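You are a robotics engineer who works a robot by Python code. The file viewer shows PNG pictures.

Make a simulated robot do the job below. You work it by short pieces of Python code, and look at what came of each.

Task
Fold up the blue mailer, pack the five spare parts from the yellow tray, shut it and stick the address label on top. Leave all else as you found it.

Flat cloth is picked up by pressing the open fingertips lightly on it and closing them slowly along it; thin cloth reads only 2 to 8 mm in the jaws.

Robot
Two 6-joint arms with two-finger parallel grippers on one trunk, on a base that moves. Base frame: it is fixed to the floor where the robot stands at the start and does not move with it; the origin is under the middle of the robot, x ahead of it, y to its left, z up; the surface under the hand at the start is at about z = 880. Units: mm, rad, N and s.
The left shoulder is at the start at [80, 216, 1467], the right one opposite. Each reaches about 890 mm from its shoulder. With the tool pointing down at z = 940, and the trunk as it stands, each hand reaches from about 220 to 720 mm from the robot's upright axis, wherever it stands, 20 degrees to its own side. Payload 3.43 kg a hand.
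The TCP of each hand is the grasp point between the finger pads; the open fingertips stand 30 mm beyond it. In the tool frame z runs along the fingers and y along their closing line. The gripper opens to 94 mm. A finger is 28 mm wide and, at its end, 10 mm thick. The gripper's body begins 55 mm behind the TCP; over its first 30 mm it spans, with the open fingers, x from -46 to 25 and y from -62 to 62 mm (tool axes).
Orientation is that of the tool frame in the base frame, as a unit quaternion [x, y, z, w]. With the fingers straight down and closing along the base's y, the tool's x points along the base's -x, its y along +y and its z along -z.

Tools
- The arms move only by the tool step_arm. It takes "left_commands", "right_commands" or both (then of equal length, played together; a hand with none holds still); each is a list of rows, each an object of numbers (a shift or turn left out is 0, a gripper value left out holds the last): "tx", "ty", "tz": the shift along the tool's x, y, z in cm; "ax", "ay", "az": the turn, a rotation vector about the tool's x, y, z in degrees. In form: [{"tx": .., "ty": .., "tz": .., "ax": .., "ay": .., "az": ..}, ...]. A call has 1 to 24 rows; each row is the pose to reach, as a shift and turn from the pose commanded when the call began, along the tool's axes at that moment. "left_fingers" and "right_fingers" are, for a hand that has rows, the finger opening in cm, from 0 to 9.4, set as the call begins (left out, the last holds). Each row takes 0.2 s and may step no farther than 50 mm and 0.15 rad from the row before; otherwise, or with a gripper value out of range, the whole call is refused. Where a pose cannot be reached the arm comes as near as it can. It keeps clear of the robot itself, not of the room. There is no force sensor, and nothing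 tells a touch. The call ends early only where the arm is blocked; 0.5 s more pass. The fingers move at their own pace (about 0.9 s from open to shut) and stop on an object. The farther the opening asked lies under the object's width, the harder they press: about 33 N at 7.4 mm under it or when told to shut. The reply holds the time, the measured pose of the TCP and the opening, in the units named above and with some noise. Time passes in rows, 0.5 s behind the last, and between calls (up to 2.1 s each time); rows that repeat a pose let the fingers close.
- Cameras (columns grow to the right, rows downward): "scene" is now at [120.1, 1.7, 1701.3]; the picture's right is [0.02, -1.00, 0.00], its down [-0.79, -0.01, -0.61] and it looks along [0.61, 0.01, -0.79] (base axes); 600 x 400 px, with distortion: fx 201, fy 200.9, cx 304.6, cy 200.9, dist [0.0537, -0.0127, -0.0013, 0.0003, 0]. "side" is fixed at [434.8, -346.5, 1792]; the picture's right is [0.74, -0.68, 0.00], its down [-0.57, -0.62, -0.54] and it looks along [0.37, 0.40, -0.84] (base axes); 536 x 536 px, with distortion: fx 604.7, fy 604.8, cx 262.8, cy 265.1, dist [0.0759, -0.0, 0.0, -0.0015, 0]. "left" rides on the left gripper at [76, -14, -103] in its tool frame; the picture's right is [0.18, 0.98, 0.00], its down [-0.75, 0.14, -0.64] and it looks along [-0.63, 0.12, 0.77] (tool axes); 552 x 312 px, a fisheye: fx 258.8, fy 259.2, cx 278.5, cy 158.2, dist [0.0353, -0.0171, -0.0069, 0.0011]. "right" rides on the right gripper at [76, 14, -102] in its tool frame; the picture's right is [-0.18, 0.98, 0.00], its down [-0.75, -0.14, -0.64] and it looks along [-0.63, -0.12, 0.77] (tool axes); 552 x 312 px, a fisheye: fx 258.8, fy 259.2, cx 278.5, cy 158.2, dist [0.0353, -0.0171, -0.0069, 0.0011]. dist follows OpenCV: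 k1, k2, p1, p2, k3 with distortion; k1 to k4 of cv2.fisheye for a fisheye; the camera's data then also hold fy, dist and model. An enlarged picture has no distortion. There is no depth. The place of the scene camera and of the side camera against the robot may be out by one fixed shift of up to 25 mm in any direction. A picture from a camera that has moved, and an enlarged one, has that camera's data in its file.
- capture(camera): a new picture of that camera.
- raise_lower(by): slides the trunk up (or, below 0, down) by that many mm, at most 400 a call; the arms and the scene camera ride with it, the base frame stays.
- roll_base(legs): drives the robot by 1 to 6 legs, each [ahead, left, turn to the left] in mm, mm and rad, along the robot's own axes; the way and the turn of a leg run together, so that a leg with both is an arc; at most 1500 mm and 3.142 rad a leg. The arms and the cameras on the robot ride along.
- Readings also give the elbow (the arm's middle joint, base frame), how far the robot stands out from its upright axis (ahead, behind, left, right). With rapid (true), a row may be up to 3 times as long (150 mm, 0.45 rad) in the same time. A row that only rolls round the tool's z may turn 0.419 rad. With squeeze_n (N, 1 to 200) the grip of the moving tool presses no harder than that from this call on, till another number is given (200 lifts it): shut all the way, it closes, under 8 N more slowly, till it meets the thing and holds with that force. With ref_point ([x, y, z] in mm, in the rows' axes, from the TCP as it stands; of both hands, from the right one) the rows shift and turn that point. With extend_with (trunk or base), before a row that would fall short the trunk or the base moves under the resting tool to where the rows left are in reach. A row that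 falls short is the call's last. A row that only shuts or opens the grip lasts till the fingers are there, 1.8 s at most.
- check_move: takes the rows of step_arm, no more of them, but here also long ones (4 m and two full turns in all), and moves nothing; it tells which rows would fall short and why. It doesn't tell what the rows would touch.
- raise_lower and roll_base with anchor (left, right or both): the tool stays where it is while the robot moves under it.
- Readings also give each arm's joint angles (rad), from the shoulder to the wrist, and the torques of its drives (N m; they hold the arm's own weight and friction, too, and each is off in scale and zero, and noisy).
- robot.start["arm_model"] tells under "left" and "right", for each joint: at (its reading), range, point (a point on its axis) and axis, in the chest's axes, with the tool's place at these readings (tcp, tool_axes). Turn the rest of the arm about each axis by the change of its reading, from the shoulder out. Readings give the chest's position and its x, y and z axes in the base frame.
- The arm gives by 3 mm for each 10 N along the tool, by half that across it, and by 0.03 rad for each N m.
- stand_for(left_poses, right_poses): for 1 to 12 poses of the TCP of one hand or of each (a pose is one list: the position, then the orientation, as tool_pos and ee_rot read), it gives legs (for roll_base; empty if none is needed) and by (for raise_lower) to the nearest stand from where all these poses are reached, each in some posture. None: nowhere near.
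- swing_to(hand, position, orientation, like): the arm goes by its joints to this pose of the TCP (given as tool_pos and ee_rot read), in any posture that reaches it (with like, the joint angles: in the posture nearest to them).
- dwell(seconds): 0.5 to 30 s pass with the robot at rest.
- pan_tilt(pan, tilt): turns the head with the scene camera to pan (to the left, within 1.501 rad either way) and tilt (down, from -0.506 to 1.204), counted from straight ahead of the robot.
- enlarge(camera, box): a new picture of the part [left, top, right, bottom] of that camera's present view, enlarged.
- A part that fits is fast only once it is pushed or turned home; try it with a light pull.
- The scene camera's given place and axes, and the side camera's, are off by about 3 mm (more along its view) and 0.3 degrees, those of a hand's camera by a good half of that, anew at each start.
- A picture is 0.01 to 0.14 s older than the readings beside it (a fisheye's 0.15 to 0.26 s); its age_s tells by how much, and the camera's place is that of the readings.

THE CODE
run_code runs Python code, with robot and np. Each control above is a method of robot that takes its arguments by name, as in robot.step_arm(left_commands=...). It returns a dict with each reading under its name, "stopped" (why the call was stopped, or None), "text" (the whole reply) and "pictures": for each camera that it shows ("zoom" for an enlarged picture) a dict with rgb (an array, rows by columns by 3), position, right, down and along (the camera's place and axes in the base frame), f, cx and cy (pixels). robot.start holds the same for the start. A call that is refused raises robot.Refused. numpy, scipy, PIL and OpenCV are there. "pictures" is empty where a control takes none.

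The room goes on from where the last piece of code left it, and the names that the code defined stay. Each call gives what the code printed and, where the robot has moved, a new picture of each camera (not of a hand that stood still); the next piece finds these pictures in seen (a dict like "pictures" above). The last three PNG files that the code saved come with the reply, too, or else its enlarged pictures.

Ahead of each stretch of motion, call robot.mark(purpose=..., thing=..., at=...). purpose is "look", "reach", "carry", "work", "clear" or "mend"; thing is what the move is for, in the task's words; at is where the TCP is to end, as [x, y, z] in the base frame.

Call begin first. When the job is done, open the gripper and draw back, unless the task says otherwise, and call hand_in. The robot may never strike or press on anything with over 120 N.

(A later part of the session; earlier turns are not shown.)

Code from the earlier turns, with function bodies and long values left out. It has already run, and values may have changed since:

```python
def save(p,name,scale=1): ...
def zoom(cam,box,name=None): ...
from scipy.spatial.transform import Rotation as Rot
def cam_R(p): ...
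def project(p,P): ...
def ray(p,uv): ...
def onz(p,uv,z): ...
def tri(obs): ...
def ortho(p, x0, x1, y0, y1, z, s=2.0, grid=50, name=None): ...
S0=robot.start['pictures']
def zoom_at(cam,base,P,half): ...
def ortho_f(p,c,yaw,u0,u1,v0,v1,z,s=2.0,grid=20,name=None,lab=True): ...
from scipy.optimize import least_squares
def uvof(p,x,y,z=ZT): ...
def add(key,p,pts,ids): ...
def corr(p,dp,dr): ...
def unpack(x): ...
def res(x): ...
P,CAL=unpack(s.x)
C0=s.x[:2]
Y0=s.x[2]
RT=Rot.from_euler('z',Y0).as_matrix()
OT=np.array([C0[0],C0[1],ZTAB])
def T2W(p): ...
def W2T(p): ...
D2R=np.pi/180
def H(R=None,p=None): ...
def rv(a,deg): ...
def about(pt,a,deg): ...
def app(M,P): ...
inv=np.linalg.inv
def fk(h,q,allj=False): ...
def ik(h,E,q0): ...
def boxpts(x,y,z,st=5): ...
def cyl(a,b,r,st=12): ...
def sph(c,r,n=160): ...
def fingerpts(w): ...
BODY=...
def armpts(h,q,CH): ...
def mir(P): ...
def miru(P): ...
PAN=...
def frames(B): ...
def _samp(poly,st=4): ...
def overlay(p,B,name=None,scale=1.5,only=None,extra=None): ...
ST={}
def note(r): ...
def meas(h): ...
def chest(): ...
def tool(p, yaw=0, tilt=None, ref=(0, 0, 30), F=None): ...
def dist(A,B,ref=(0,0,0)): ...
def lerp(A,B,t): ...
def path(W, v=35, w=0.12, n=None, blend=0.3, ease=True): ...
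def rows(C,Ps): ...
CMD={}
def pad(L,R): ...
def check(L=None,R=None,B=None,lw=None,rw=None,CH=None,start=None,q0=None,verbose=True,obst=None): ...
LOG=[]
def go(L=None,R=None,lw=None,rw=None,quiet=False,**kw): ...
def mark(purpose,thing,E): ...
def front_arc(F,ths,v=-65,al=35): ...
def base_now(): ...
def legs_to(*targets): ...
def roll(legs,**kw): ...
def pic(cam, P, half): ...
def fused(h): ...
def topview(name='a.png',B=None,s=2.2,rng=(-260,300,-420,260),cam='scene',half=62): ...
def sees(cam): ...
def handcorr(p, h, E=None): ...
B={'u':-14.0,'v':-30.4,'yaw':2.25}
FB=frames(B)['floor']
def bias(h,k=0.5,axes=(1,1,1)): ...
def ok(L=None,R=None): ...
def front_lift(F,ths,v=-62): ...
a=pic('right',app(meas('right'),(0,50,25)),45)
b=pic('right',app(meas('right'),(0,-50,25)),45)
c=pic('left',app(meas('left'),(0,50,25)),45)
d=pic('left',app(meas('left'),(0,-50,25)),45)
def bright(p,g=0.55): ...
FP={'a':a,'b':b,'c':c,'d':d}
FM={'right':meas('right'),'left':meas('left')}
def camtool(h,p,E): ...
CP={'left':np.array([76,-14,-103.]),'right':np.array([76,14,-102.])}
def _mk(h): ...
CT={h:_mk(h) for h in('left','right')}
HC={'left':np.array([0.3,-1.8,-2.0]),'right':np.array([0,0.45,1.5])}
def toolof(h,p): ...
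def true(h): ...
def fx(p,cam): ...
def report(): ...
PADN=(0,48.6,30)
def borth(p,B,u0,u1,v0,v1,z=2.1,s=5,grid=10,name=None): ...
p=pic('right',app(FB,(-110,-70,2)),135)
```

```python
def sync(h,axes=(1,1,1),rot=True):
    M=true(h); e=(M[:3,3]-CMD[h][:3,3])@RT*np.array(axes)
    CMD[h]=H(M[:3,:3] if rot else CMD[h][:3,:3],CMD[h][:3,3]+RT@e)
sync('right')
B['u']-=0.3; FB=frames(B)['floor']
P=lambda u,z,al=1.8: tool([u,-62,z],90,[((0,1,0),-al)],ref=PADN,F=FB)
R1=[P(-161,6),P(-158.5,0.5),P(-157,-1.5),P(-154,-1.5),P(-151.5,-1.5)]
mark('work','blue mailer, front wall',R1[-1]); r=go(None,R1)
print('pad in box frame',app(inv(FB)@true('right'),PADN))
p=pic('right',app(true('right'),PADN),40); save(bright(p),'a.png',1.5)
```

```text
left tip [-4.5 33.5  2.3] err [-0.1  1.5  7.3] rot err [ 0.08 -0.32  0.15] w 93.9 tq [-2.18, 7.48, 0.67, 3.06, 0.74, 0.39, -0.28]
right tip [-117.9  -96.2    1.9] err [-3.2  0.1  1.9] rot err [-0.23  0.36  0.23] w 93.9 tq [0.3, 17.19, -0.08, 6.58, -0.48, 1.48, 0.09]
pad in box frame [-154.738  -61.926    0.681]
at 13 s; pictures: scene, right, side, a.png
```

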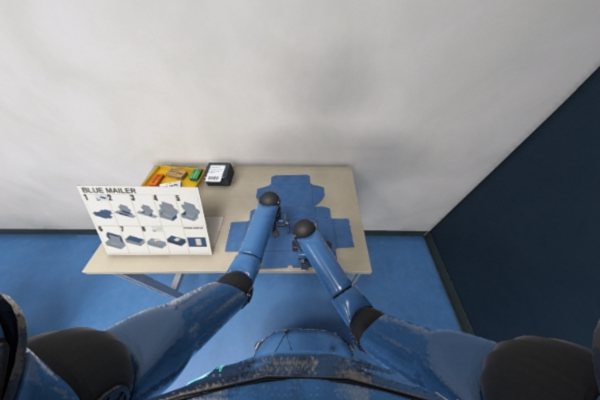

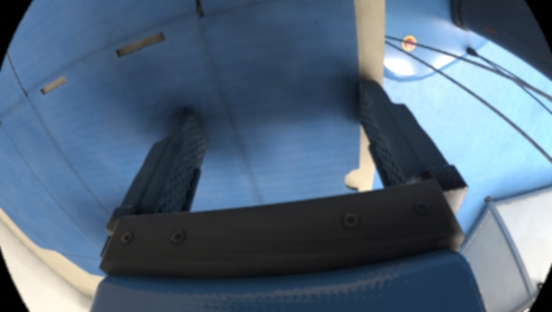

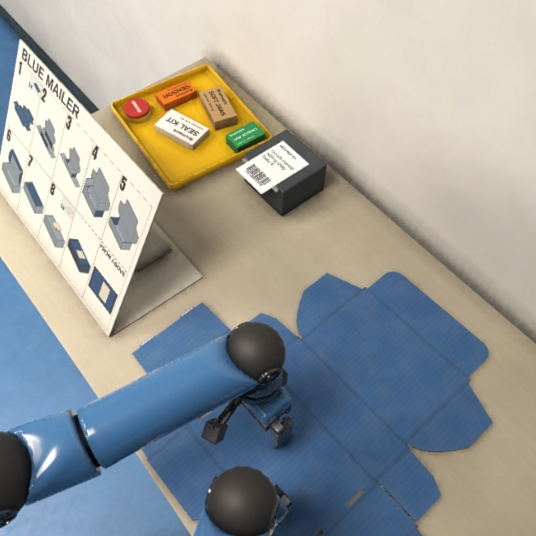

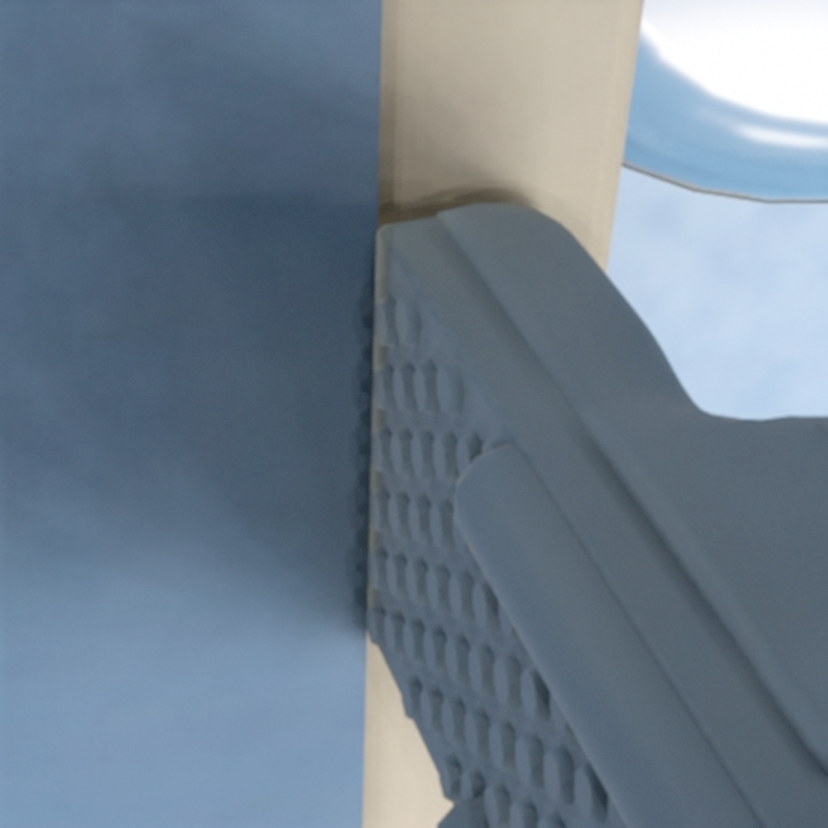

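```python
def front_lift(F,ths,v=-62):
    out=[]
    for th in ths:
        t=th*D2R; e=np.array([-np.cos(t),np.sin(t)]); nrm=np.array([-np.sin(t),-np.cos(t)])
        r=np.interp(th,[0,22,60],[72,71.5,62]); al=np.interp(th,[0,6,50],[1.8,2.5,25])
        p=np.array([-79.5,1])+r*e+nrm
        out.append(tool([p[0],v,p[1]],90,[((0,1,0),-al)],ref=PADN,F=F))
    return out
A=front_lift(FB,[1.5,5,10,16,24,33,44,56,69,82,93,100])
mark('work','blue mailer, front wall',A[-1]); r=go(None,A)
p=pic('scene',app(FB,(0,0,30)),50); overlay(p,dict(B,F=100),'a.png',2)
```

```text
left tip [-3.8 32.2  3.2] err [0.7 0.2 8.2] rot err [ 0.05 -0.18  0.27] w 93.9 tq [-0.59, 7.06, 0.86, 3.12, 0.37, 0.68, -0.36]
right tip [-37.3 -93.   83.3] err [0.2 0.3 0.6] rot err [-0.06  0.21  0.17] w 93.9 tq [-0.18, 13.27, -0.22, 7.05, -0.38, 0.34, -0.08]
at 16 s; pictures: scene, right, side, a.png
```

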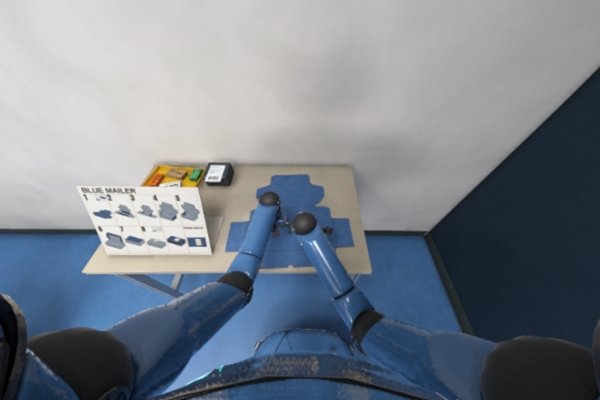

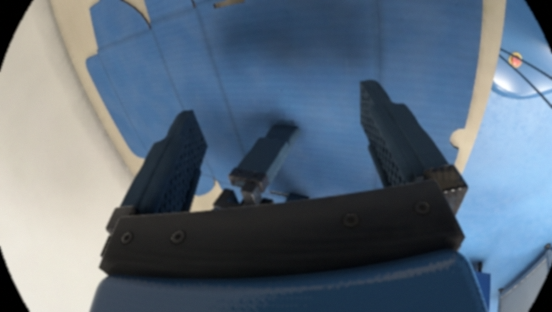

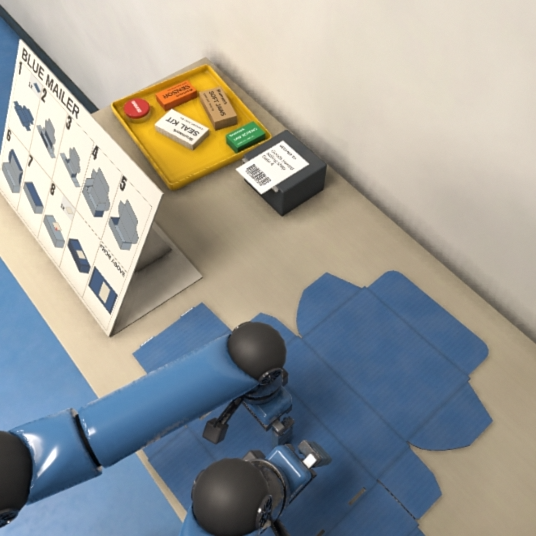

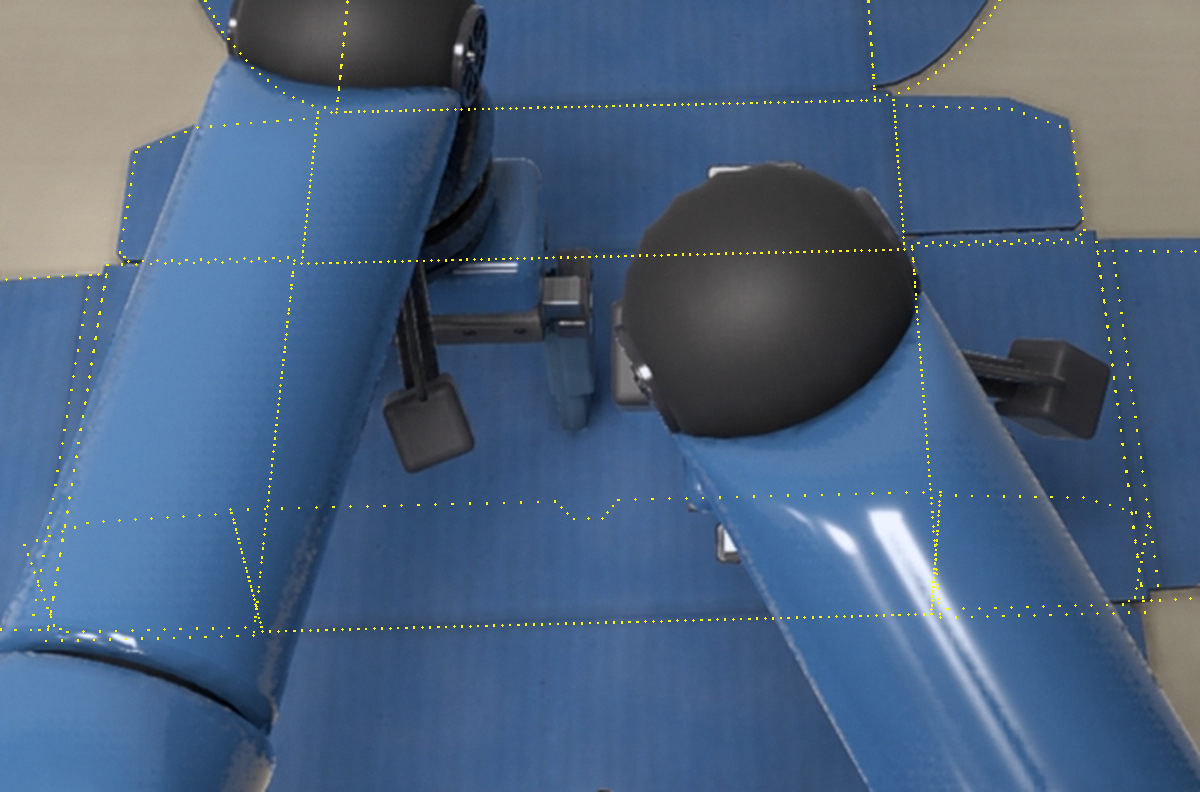

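```python
p=pic('scene',app(FB,(-60,0,0)),55); overlay(p,B,'a.png',2)
p1=pic('left',app(FB,(-90,60,0)),120); overlay(p1,B,'b.png',2)
p2=pic('right',app(FB,(-140,-30,0)),110); p2['rgb']=bright(p2,.7); overlay(p2,B,'c.png',2);
```

```text
at 16 s; pictures: a.png, b.png, c.png
```

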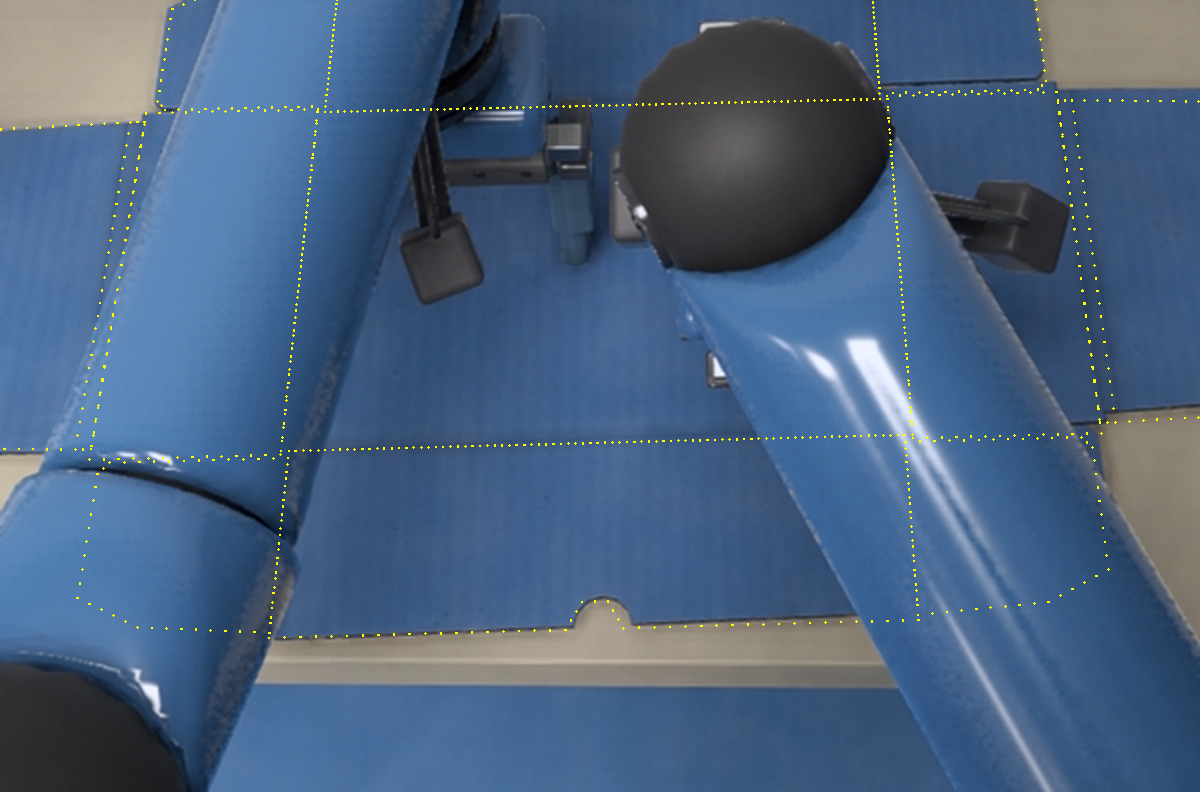

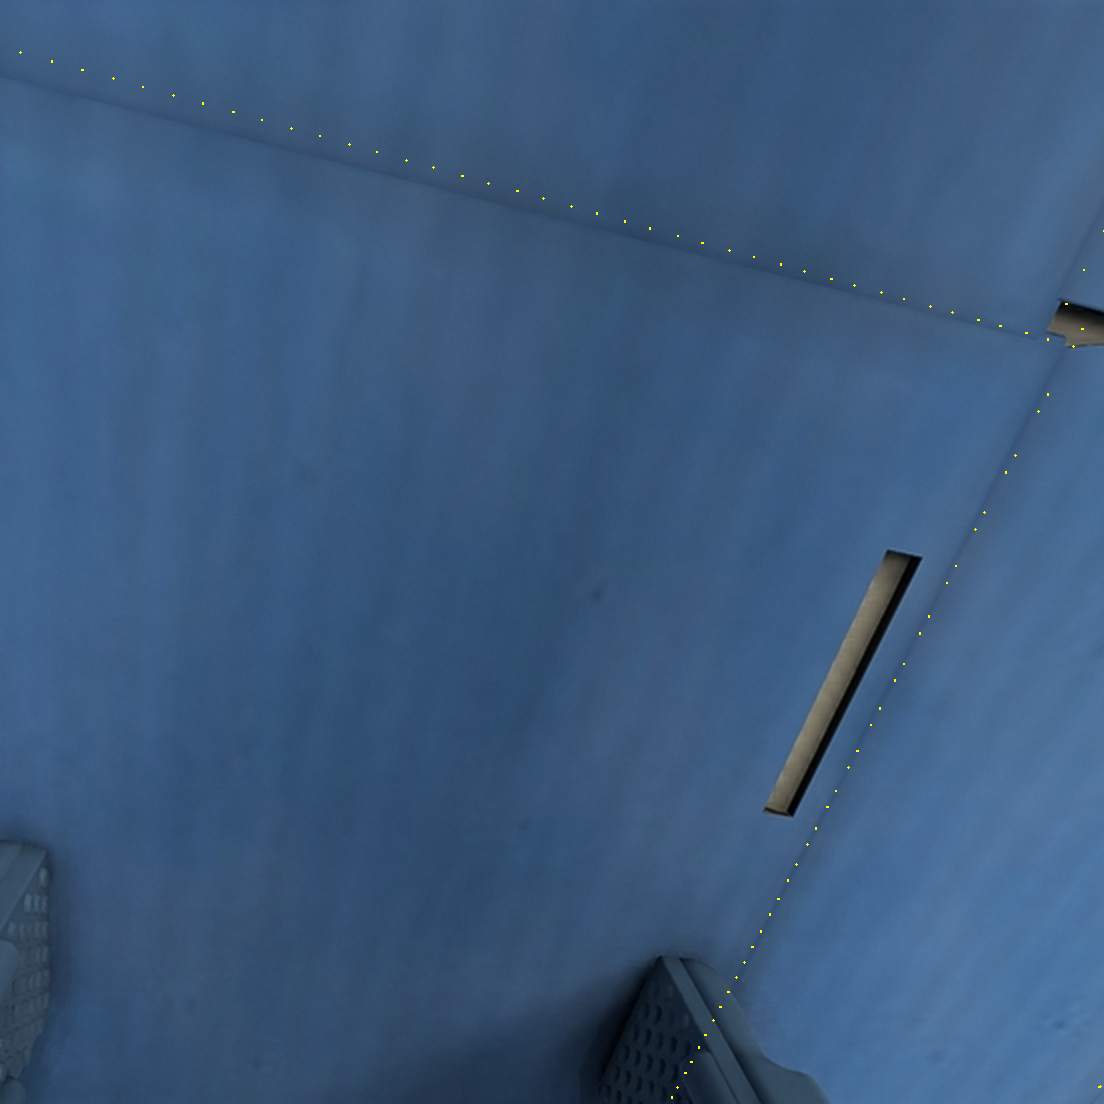

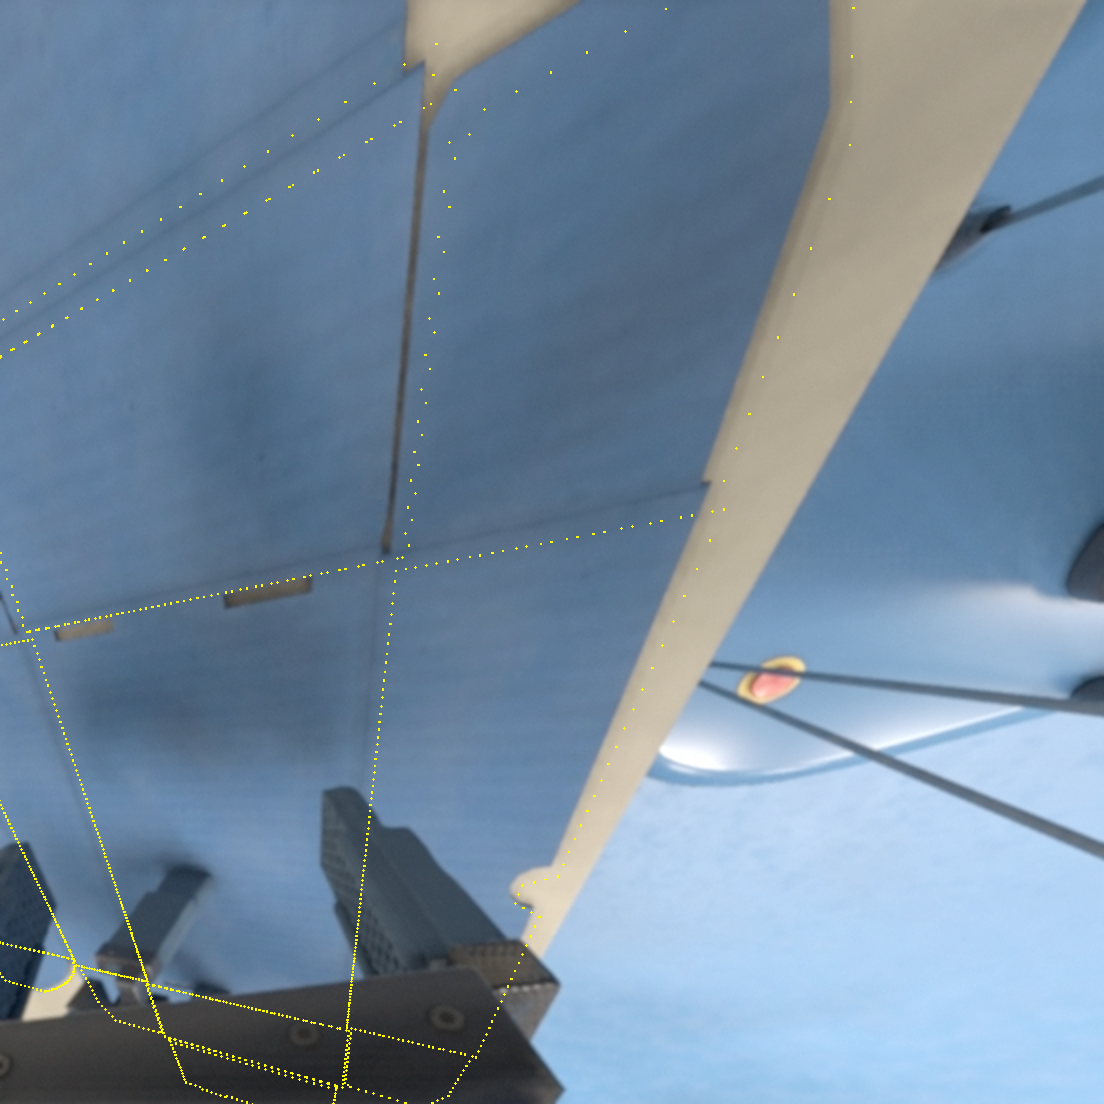

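```python
from scipy.ndimage import map_coordinates, gaussian_filter
def edges_of(k,st=5):
    P=np.array(PAN[k][3],float); out=[]
    area=np.sum(P[:,0]*np.roll(P[:,1],-1)-np.roll(P[:,0],-1)*P[:,1]); sg=1 if area>0 else -1
    for a,b in zip(P,np.roll(P,-1,0)):
        L=np.linalg.norm(b-a)
        if L<9: continue
        t=(b-a)/L; n=sg*np.array([t[1],-t[0]])
        for s in np.arange(3,L-2,st): out.append(np.r_[a+t*s,t,n])
    return np.array(out)
EDG={k:edges_of(k) for k in PAN}
def autofit(B,pics,free,panels=None,rng=(6,3,2),extra=None,verbose=True):
    B=dict(B); panels=panels or list(PAN)
    BL=[]
    for p in pics:
        im=p['rgb'].astype(float)+8; BL.append(gaussian_filter((im[...,2]-im[...,0])/(im[...,2]+im[...,0]),0.7))
    for R in rng:
        M=frames(B); obs=[]
        for ip,(p,bl) in enumerate(zip(pics,BL)):
            Hh,Ww=bl.shape
            for k in panels:
                E=EDG[k]; X=app(M[k],np.c_[E[:,:2],np.full(len(E),1.3)]); Tn=np.c_[E[:,2:4],np.zeros(len(E))]@M[k][:3,:3].T; N=np.c_[E[:,4:6],np.zeros(len(E))]@M[k][:3,:3].T
                dep=(X-p['position'])@np.array(p['along']); u=project(p,X); t=project(p,X+Tn)-u; n0=project(p,X+N)-u
                t/=np.linalg.norm(t,axis=1)[:,None]+1e-9; n=np.c_[t[:,1],-t[:,0]]; sg=np.sign((n*n0).sum(1)); n*=sg[:,None]
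                ppm=p['f']/np.maximum(dep,1)
                for i in range(len(E)):
                    if dep[i]<20 or abs(n[i]@n0[i])<0.15*ppm[i]: continue
                    s=np.linspace(-(R+2),R+2,61)*ppm[i]; q=u[i]+s[:,None]*n[i]
                    if q.min()<2 or q[:,0].max()>Ww-3 or q[:,1].max()>Hh-3: continue
                    v=map_coordinates(bl,[q[:,1],q[:,0]],order=1)
                    if v[:5].min()<0.12 or v[-5:].max()>0.04: continue
                    mid=(v[:5].mean()+v[-5:].mean())/2; j=np.where(v>mid)[0].max()
                    if j>=60: continue
                    ss=s[j]+(s[j+1]-s[j])*(v[j]-mid)/(v[j]-v[j+1])
                    obs.append((ip,k,np.r_[E[i,:2],1.3],u[i]+ss*n[i],n[i],ppm[i]))
        groups={}
        for o in obs: groups.setdefault((o[0],o[1]),[]).append(o)
        G=[(ip,k,np.array([o[2] for o in g]),np.array([o[3] for o in g]),np.array([o[4] for o in g]),np.array([o[5] for o in g])) for (ip,k),g in groups.items()]
        x0=np.array([B.get(f,0) for f in free],float)
        def rs(x):
            b=dict(B,**dict(zip(free,x))); M=frames(b); r=[((project(pics[ip],app(M[k],L))-U)*N).sum(1)/pp for ip,k,L,U,N,pp in G]
            for (p,uv,k,l) in (extra or []):
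                X=app(M[k],np.r_[l,1.3]); r.append(3*(project(p,X)-np.array(uv))*((X-p['position'])@np.array(p['along']))/p['f'])
            r.append((x-x0)*0.03); return np.concatenate(r)
        s=least_squares(rs,x0,loss='soft_l1',f_scale=0.6); B.update(dict(zip(free,[round(float(v),2) for v in s.x])))
    if verbose:
        sd=np.sqrt(np.diag(np.linalg.inv(s.jac.T@s.jac)))
        print({f:(B[f],round(float(d),1)) for f,d in zip(free,sd)},'n',len(obs),'med',round(float(np.median(np.abs(s.fun))),2))
    return B
psc=pic('scene',app(FB,(40,0,0)),75); psi=pic('side',app(FB,(80,60,0)),170)
for ps in([psc],[psi],[p2],[psc,psi]):
    b=autofit(B,ps,['u','v','yaw'],panels=[k for k in PAN if k not in('F','eFL','eFR')])
b=autofit(b,[psc,psi,p2,p],['u','v','yaw','F'])
for ps in([psc],[psi],[p2]): autofit(b,ps,['F'])
a=zoom('side',[110,340,230,500],'a.png')
```

```text
{'u': (-11.46, 0.2), 'v': (-30.45, 0.2), 'yaw': (3.07, 0.0)} n 239 med 0.48
{'u': (-11.32, 0.1), 'v': (-32.24, 0.2), 'yaw': (3.12, 0.0)} n 192 med 0.16
{'u': (-10.63, 1.1), 'v': (-29.29, 0.3), 'yaw': (1.55, 0.2)} n 32 med 0.18
{'u': (-11.44, 0.1), 'v': (-31.19, 0.1), 'yaw': (3.08, 0.0)} n 435 med 0.44
{'u': (-11.59, 0.1), 'v': (-31.07, 0.1), 'yaw': (3.06, 0.0), 'F': (-2.26, 0.2)} n 683 med 0.37
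{'F': (-2.57, 0.4)} n 290 med 0.45
{'F': (-0.32, 4.2)} n 222 med 0.34
{'F': (-1.62, 0.4)} n 67 med 0.68
at 16 s; pictures: a.png
```

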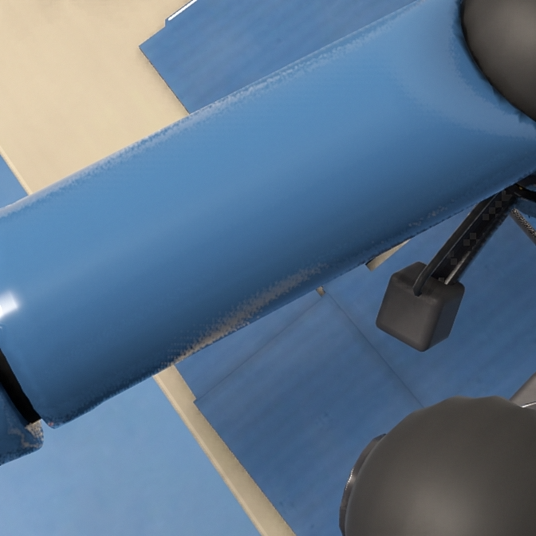

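```python
B={'u':-11.6,'v':-31.6,'yaw':3.1}; FB=frames(B)['floor']
a=borth(p2,B,-175,70,-215,15,s=4)
pl=pic('left',app(FB,(-80,90,0)),200); b=borth(pl,B,-175,70,-10,215,s=4)
save(np.hstack([b,a]),'a.png')
print(app(inv(FB),p2['position']),app(inv(FB),pl['position']))
print(LOG[-1][1]['clock'])
```

```text
[ -97.557 -135.422  196.45 ] [-66.014  48.563 137.498]
15.8
at 16 s; pictures: a.png
```

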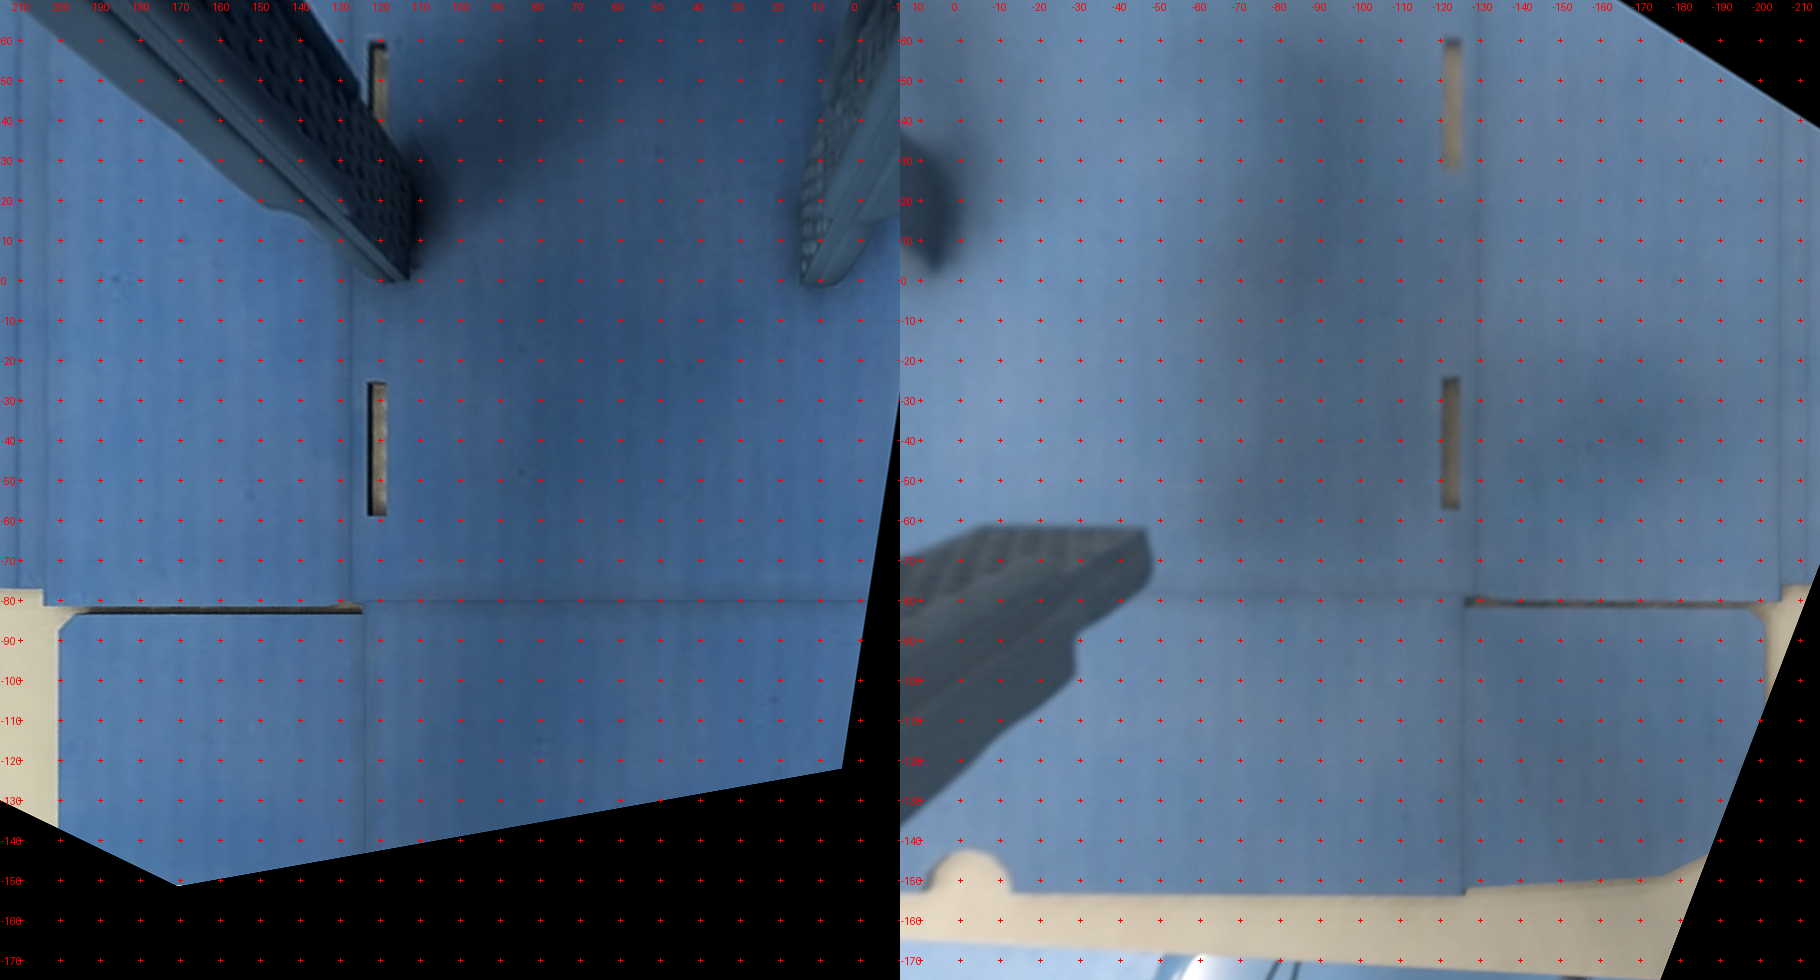

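```python
# extra housing on the grippers' back side, seen in the pictures
for h in BODY: BODY[h]=np.vstack([BODY[h],boxpts((-66,-44),(-20,20),(-135,-85),8)])
sync('left',axes=(1,1,0),rot=False)
B2={'u':-125,'v':-215,'yaw':0}; F2=frames(B2)['floor']
def hookL(F,u,v,z): return tool([u,v,z],0,[((0,1,0),-10),((1,0,0),-3)],ref=(14,48.6,30),F=F)
def hookR(F,u,v,z): return tool([u,v,z],0,[((0,1,0),-10),((1,0,0),3)],ref=(14,-48.6,30),F=F)
Lh=hookL(FB,88,204,10); Rh=hookR(FB,88,-207,10)
R1=path([CMD['right'],tool([10,-135,85],45,[((0,1,0),-15)],F=FB),hookR(FB,88,-207,45),Rh],w=0.135,v=40)
L1=path([CMD['left'],H(None,[0,0,30])@CMD['left'],hookL(FB,80,195,40),Lh],n=len(R1)-3)
q=check(L1,R1,B); print(ok(L1,R1))
ts=np.linspace(0,1,9); Fs=[lerp(FB,F2,t) for t in ts]
check([hookL(F,81,198.5,-1) for F in Fs],[hookR(F,77,-204,-1) for F in Fs],None,start={'left':Lh,'right':Rh},q0=q)
print(ok([Lh]+[hookL(F,81,198.5,-1) for F in Fs],[Rh]+[hookR(F,77,-204,-1) for F in Fs]))
p=pic('scene',T2W([-60,-300,0]),50); ortho_f(p,C0,Y0,-220,120,-420,-200,OT[2],3,grid=20,name='a.png');
```

```text
n=14 arm-arm 33.02@0; left -dq -0.07@9; left body-box 87.85@0 floor; left body-z 88.84@0; left card 105.45@10; left fing-box 2.85@0 floor; left jointmargin 0.36@1 j5; left tip-z 3.84@0; right -dq -0.17@12; right body-box 90.0@13 iR; right body-z 90.99@13; right fing-box 11.45@13 eBR; right jointmargin 0.41@5 j5; right tip-z 9.56@13
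True
n=9 left -dq -0.08@1; left body-z 79.99@8; left card 108.67@0; left jointmargin 0.53@8 j5; left tip-z -1.44@0; right -dq -0.14@1; right body-z 79.99@8; right jointmargin 0.48@8 j5; right tip-z -1.44@0
True
at 16 s; pictures: scene, side, a.png
```

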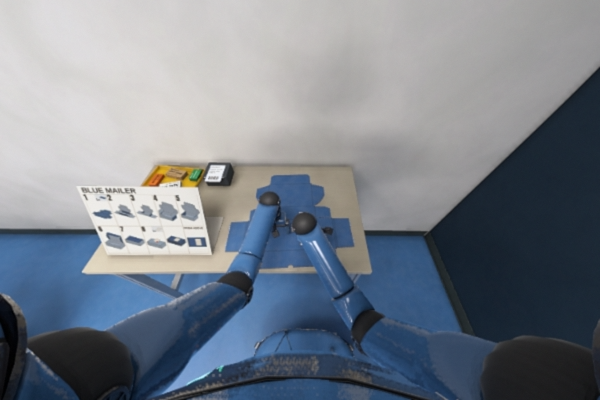

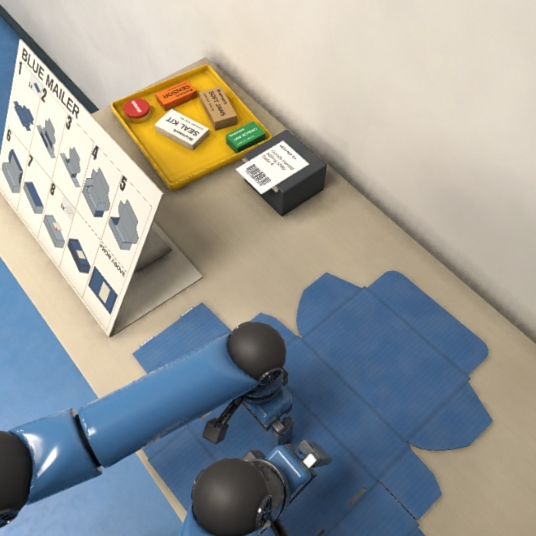

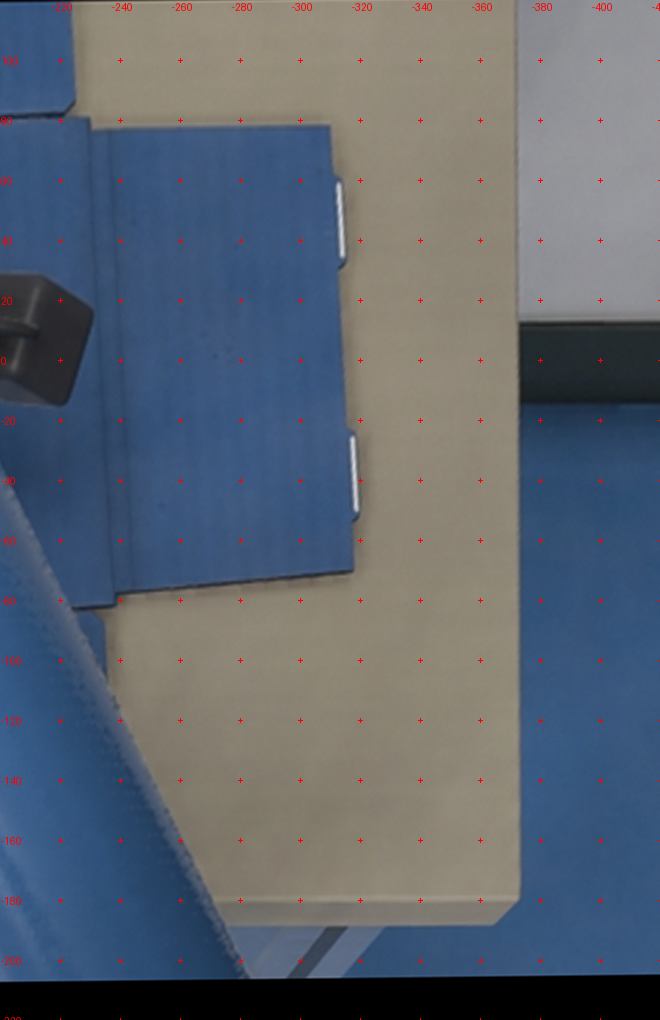

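```python
mark('reach','blue mailer',Rh); r=go(L1,R1)
for h,c in(('left',(14,48.6,30)),('right',(14,-48.6,30))): print(h,app(inv(FB)@true(h),c))
pa=pic('left',app(FB,(80,200,0)),70); pb=pic('right',app(FB,(80,-200,0)),70)
pa['rgb']=bright(pa,.7); pb['rgb']=bright(pb,.7)
save(np.hstack([borth(pa,B,40,130,160,250,s=7),borth(pb,B,40,130,-250,-160,s=7)]),'a.png')
```

```text
left tip [ 80.1 129.8  15.6] err [-1.6  0.5  0.7] rot err [-0.14 -0.14  0.06] w 93.9 tq [0.19, 14.74, 0.27, 7.52, 0.01, 0.47, -0.25]
right tip [  99.5 -182.4   16.2] err [0.9 2.  1.2] rot err [ 0.11  0.25 -0.03] w 93.9 tq [-1.09, 20.43, -0.09, 6.26, -0.14, 0.13, -0.03]
left [ 86.436 204.56   10.51 ]
right [  88.932 -205.001   11.183]
at 20 s; pictures: scene, right, left, side, a.png
```

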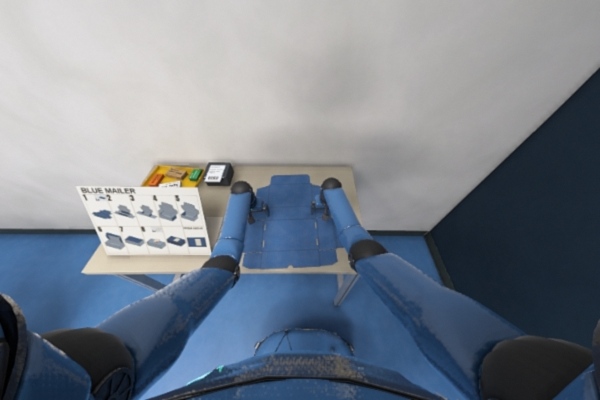

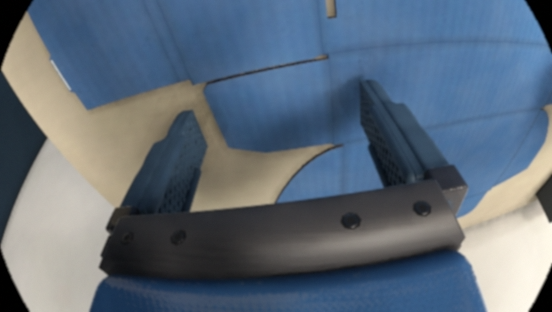

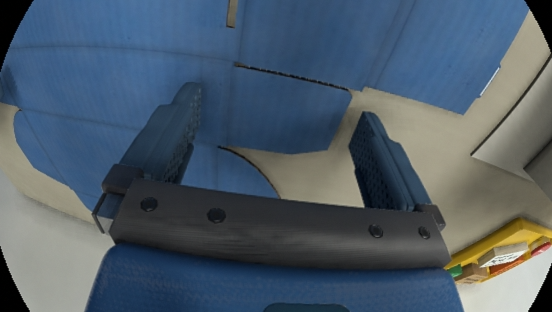

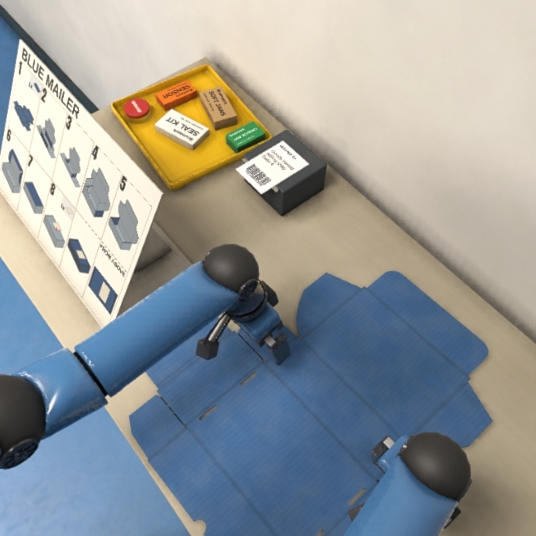

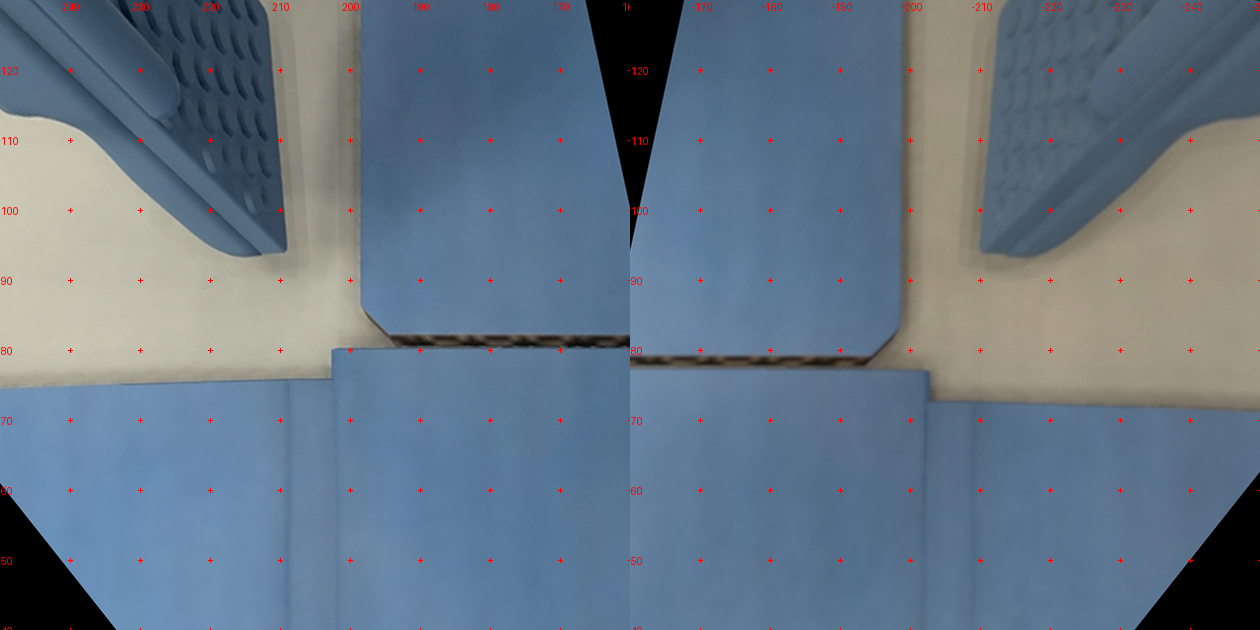

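```python
ts=[0.03,0.11,0.23,0.36,0.5,0.64,0.77,0.89,0.97,1]; Fs=[lerp(FB,F2,t) for t in ts]
L1=[hookL(FB,87,203,3),hookL(FB,86,202,-1),hookL(FB,82.5,198.5,-1)]+[hookL(F,81.8,197.9,-1) for F in Fs]
R1=[hookR(FB,84,-207,3),hookR(FB,80,-206.5,-1),hookR(FB,73,-206,-1)]+[hookR(F,72,-206,-1) for F in Fs]
L1+=[hookL(F2,85,201,4),hookL(F2,86,202,30),hookL(F2,80,200,48)]; R1+=[hookR(F2,76,-208,4),hookR(F2,77,-209,30),hookR(F2,72,-207,48)]
check(L1,R1)
mark('work','blue mailer',R1[-1]); r=go(L1,R1)
psc=pic('scene',app(F2,(60,0,0)),80); psi=pic('side',app(F2,(250,60,0)),130)
b=autofit(B2,[psc,psi],['u','v','yaw'],rng=(14,6,3,2)); overlay(psc,b,'a.png',2);
```

```text
n=16 left -dq -0.08@14; left body-z 79.99@12; left card 104.83@0; left jointmargin 0.38@15 j5; left tip-z -1.44@1; right -dq -0.11@5; right body-z 79.99@12; right jointmargin 0.33@15 j5; right tip-z -1.44@1
left tip [-31.  -62.   55.6] err [0.2 1.4 2.6] rot err [ 0.14 -0.14  0.11] w 93.9 tq [-0.04, 11.84, 0.71, 7.88, -0.01, 0.5, -0.2]
right tip [ -37.4 -373.4   55.5] err [1.8 0.2 2.6] rot err [ 0.06 -0.18  0.21] w 93.9 tq [-0.18, 13.49, -0.27, 5.87, -0.11, 0.04, -0.03]
{'u': (-125.02, 0.2), 'v': (-216.17, 0.4), 'yaw': (0.07, 0.1)} n 172 med 0.4
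at 23 s; pictures: scene, right, left, side, a.png
```

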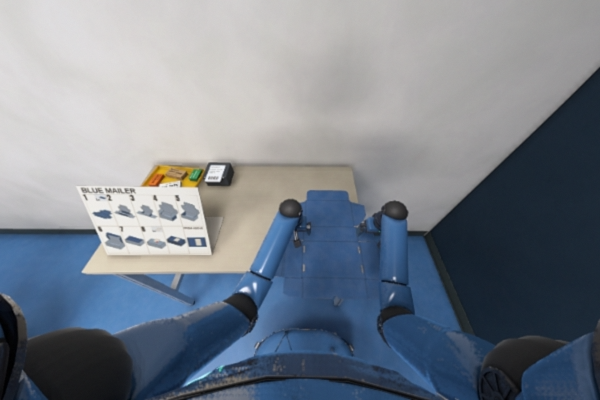

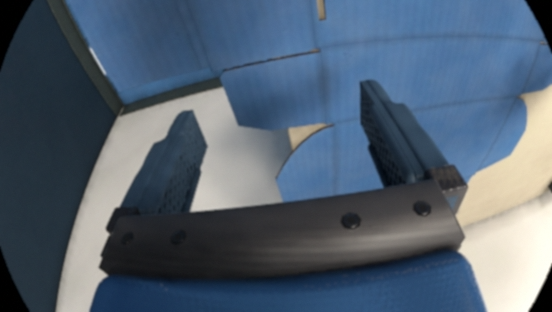

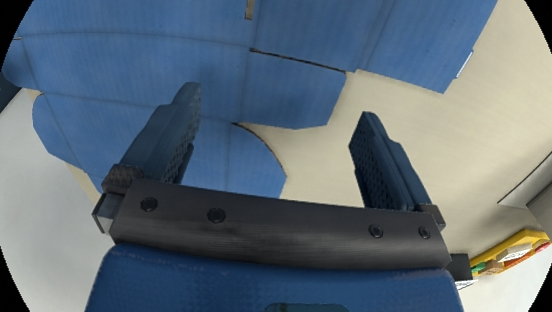

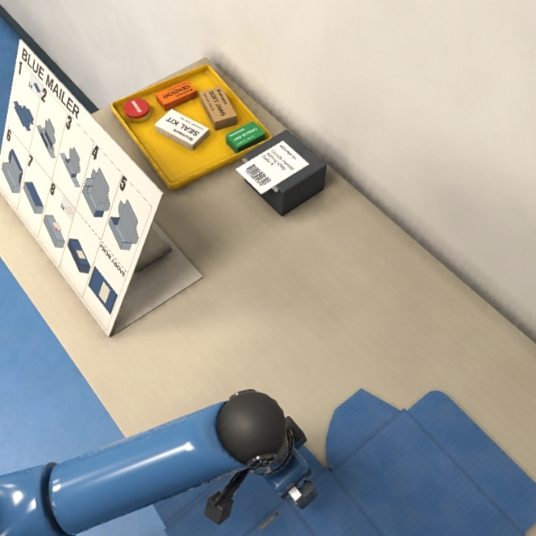

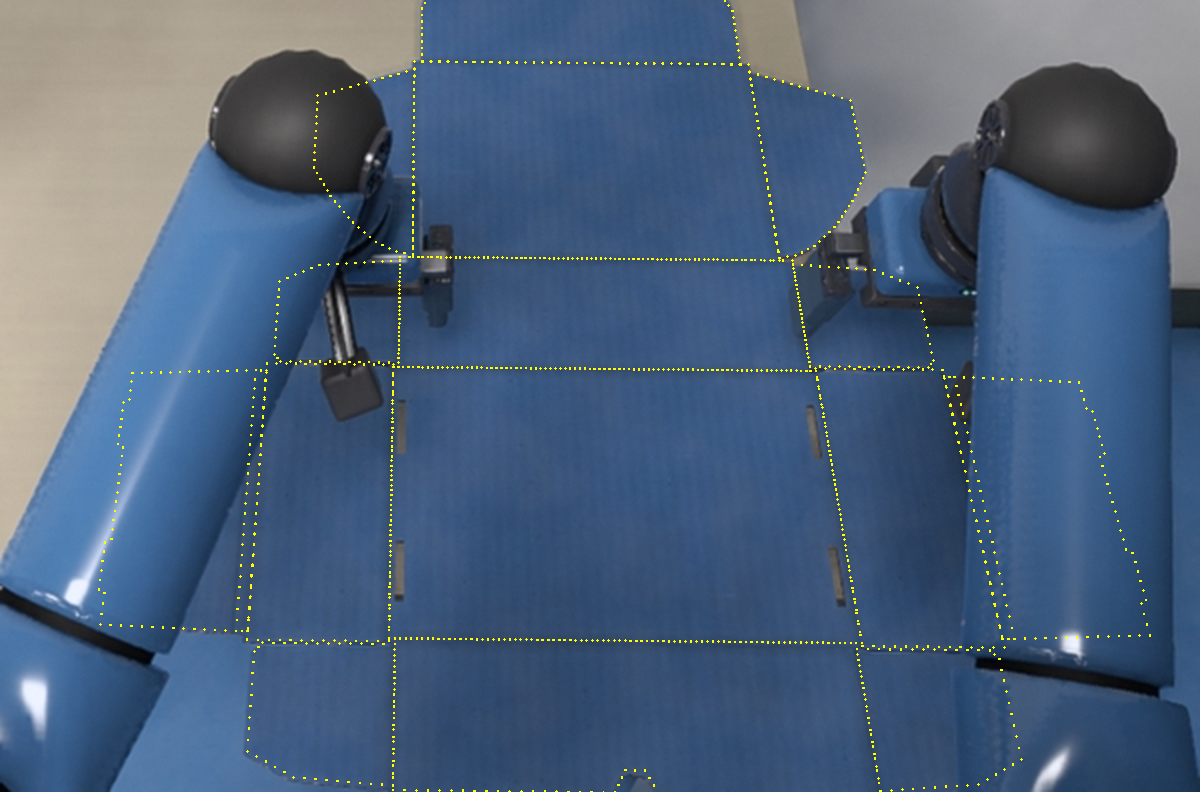

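```python
B=dict(b); FB=frames(B)['floor']
lg=legs_to((-615,-290,0)); print(lg)
ERR={'left':[],'right':[]}
def errs(h):
    Ms=[meas(h),chest()@fk(h,ST[h+'_joint angles']),true(h)]
    return np.array([(M[:3,3]-CMD[h][:3,3])@RT for M in Ms])
for h in CMD: print(h,errs(h))
robot.mark(purpose='reach',thing='blue mailer',at=[float(x) for x in np.round(CMD['left'][:3,3]+RT@np.array([-55,-190,0]),1)])
r=roll(lg)
for h in CMD: print(h,errs(h))
```

```text
[[-49.1, -187.9, 0.0039]]
left [[-1.274  1.314  0.025]
 [-1.805  0.179  0.931]
 [ 0.102  1.368  2.608]]
right [[ 2.505  1.422  0.525]
 [ 2.129 -0.482  1.658]
 [ 1.751  0.118  2.534]]
None base [-0.1, -372.9, -0.076] [-612.851 -282.347  586.   ]
left tip [ -82.6 -244.7   54.5] err [-1.4 -2.4  1.6] rot err [ 0.18 -0.19  0.16] w 93.9 tq [0.23, 10.86, 0.36, 7.57, -0.12, 0.53, -0.27]
right tip [ -86.4 -554.4   54.8] err [ 1.6 -1.8  2.4] rot err [ 0.1  -0.07  0.2 ] w 93.9 tq [-0.36, 12.64, -0.08, 5.77, 0.05, 0.13, -0.14]
left [[-0.696 -0.473  0.461]
 [-1.809 -0.27   1.276]
 [-1.494 -2.505  1.549]]
right [[ 2.549 -2.386  0.394]
 [ 2.029 -0.464  2.288]
 [ 1.575 -1.911  2.409]]
at 26 s; pictures: scene, right, left, side
```

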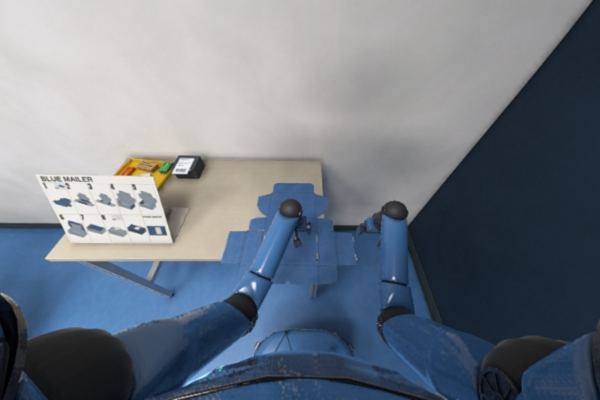

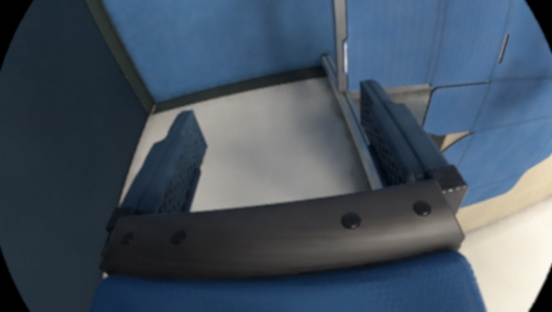

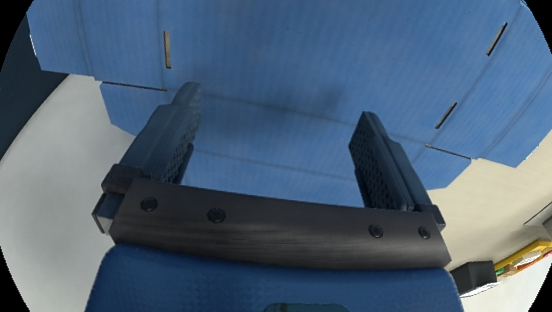

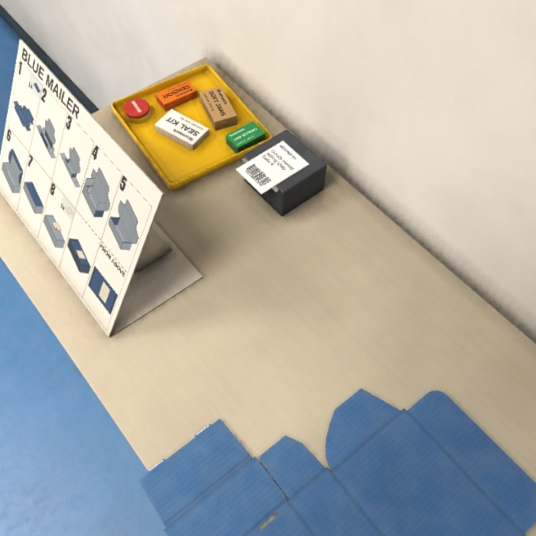

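```python
def shift(h,e): CMD[h]=H(None,RT@np.array(e,float))@CMD[h]
shift('left',(-1.3,-1.0,0.8)); shift('right',(2.0,-1.5,1.3))
Lp=tool([12,62,-4.5],F=FB)
def fr(u,z,v=-65,al=35): return tool([u,v,z],0,[((0,1,0),-al)],ref=(-14,0,30),F=FB)
R1=path([CMD['right'],fr(-130,45,-190,25),fr(-185,35,-65),fr(-150,-16)],v=42)
L1=path([CMD['left'],tool([14,55,35],F=FB),tool([12,62,10],F=FB),tool([12,62,3],F=FB)],v=24)+[Lp]
ths=[2,10,21,34,48,62,76,89,99,105]; A=front_arc(FB,ths)
q=check(L1,R1,B,rw=40); check([Lp],A,[dict(B,F=t) for t in ths],rw=40,start={'left':Lp,'right':R1[-1]},q0=q)
if ok(L1,R1+A[::2]):
    mark('reach','blue mailer, front wall',R1[-1]); r=go(L1,R1,rw=40)
    print(errs('right'))
    pb=pic('right',app(true('right'),(0,0,30)),130); overlay(pb,B,'a.png',1.5)
```

```text
n=11 arm-arm 86.01@9; left -dq -0.04@4; left body-box 79.51@6 floor; left body-z 80.5@6; left fing-box 2.29@10 floor; left jointmargin 0.26@3 j5; left tip-z -4.5@6; right -dq -0.25@6; right body-box 68.53@10 F; right fing-box 5.28@10 F; right jointmargin 0.34@0 j5; right tip-z -32.06@10
n=10 arm-arm 32.58@9; left -dq -0.0@0; left body-box 36.77@8 F; left body-z 80.5@0; left fing-box 2.29@9 floor; left jointmargin 0.35@9 j5; left tip-z -4.5@0; right -dq -0.06@4; right body-box 65.6@0 F; right fing-box 0.41@1 F; right jointmargin 0.59@6 j3; right tip-z -28.68@0
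right hand would fall short: row 9, 10, 11 (row 9: the arm would meet the robot's body; short by 12.0 mm and 0.017 rad; another posture of the arm reaches the last pose; with extend_with the robot looks for a place from which the rows are in reach)
at 26 s; pictures: scene, side
```

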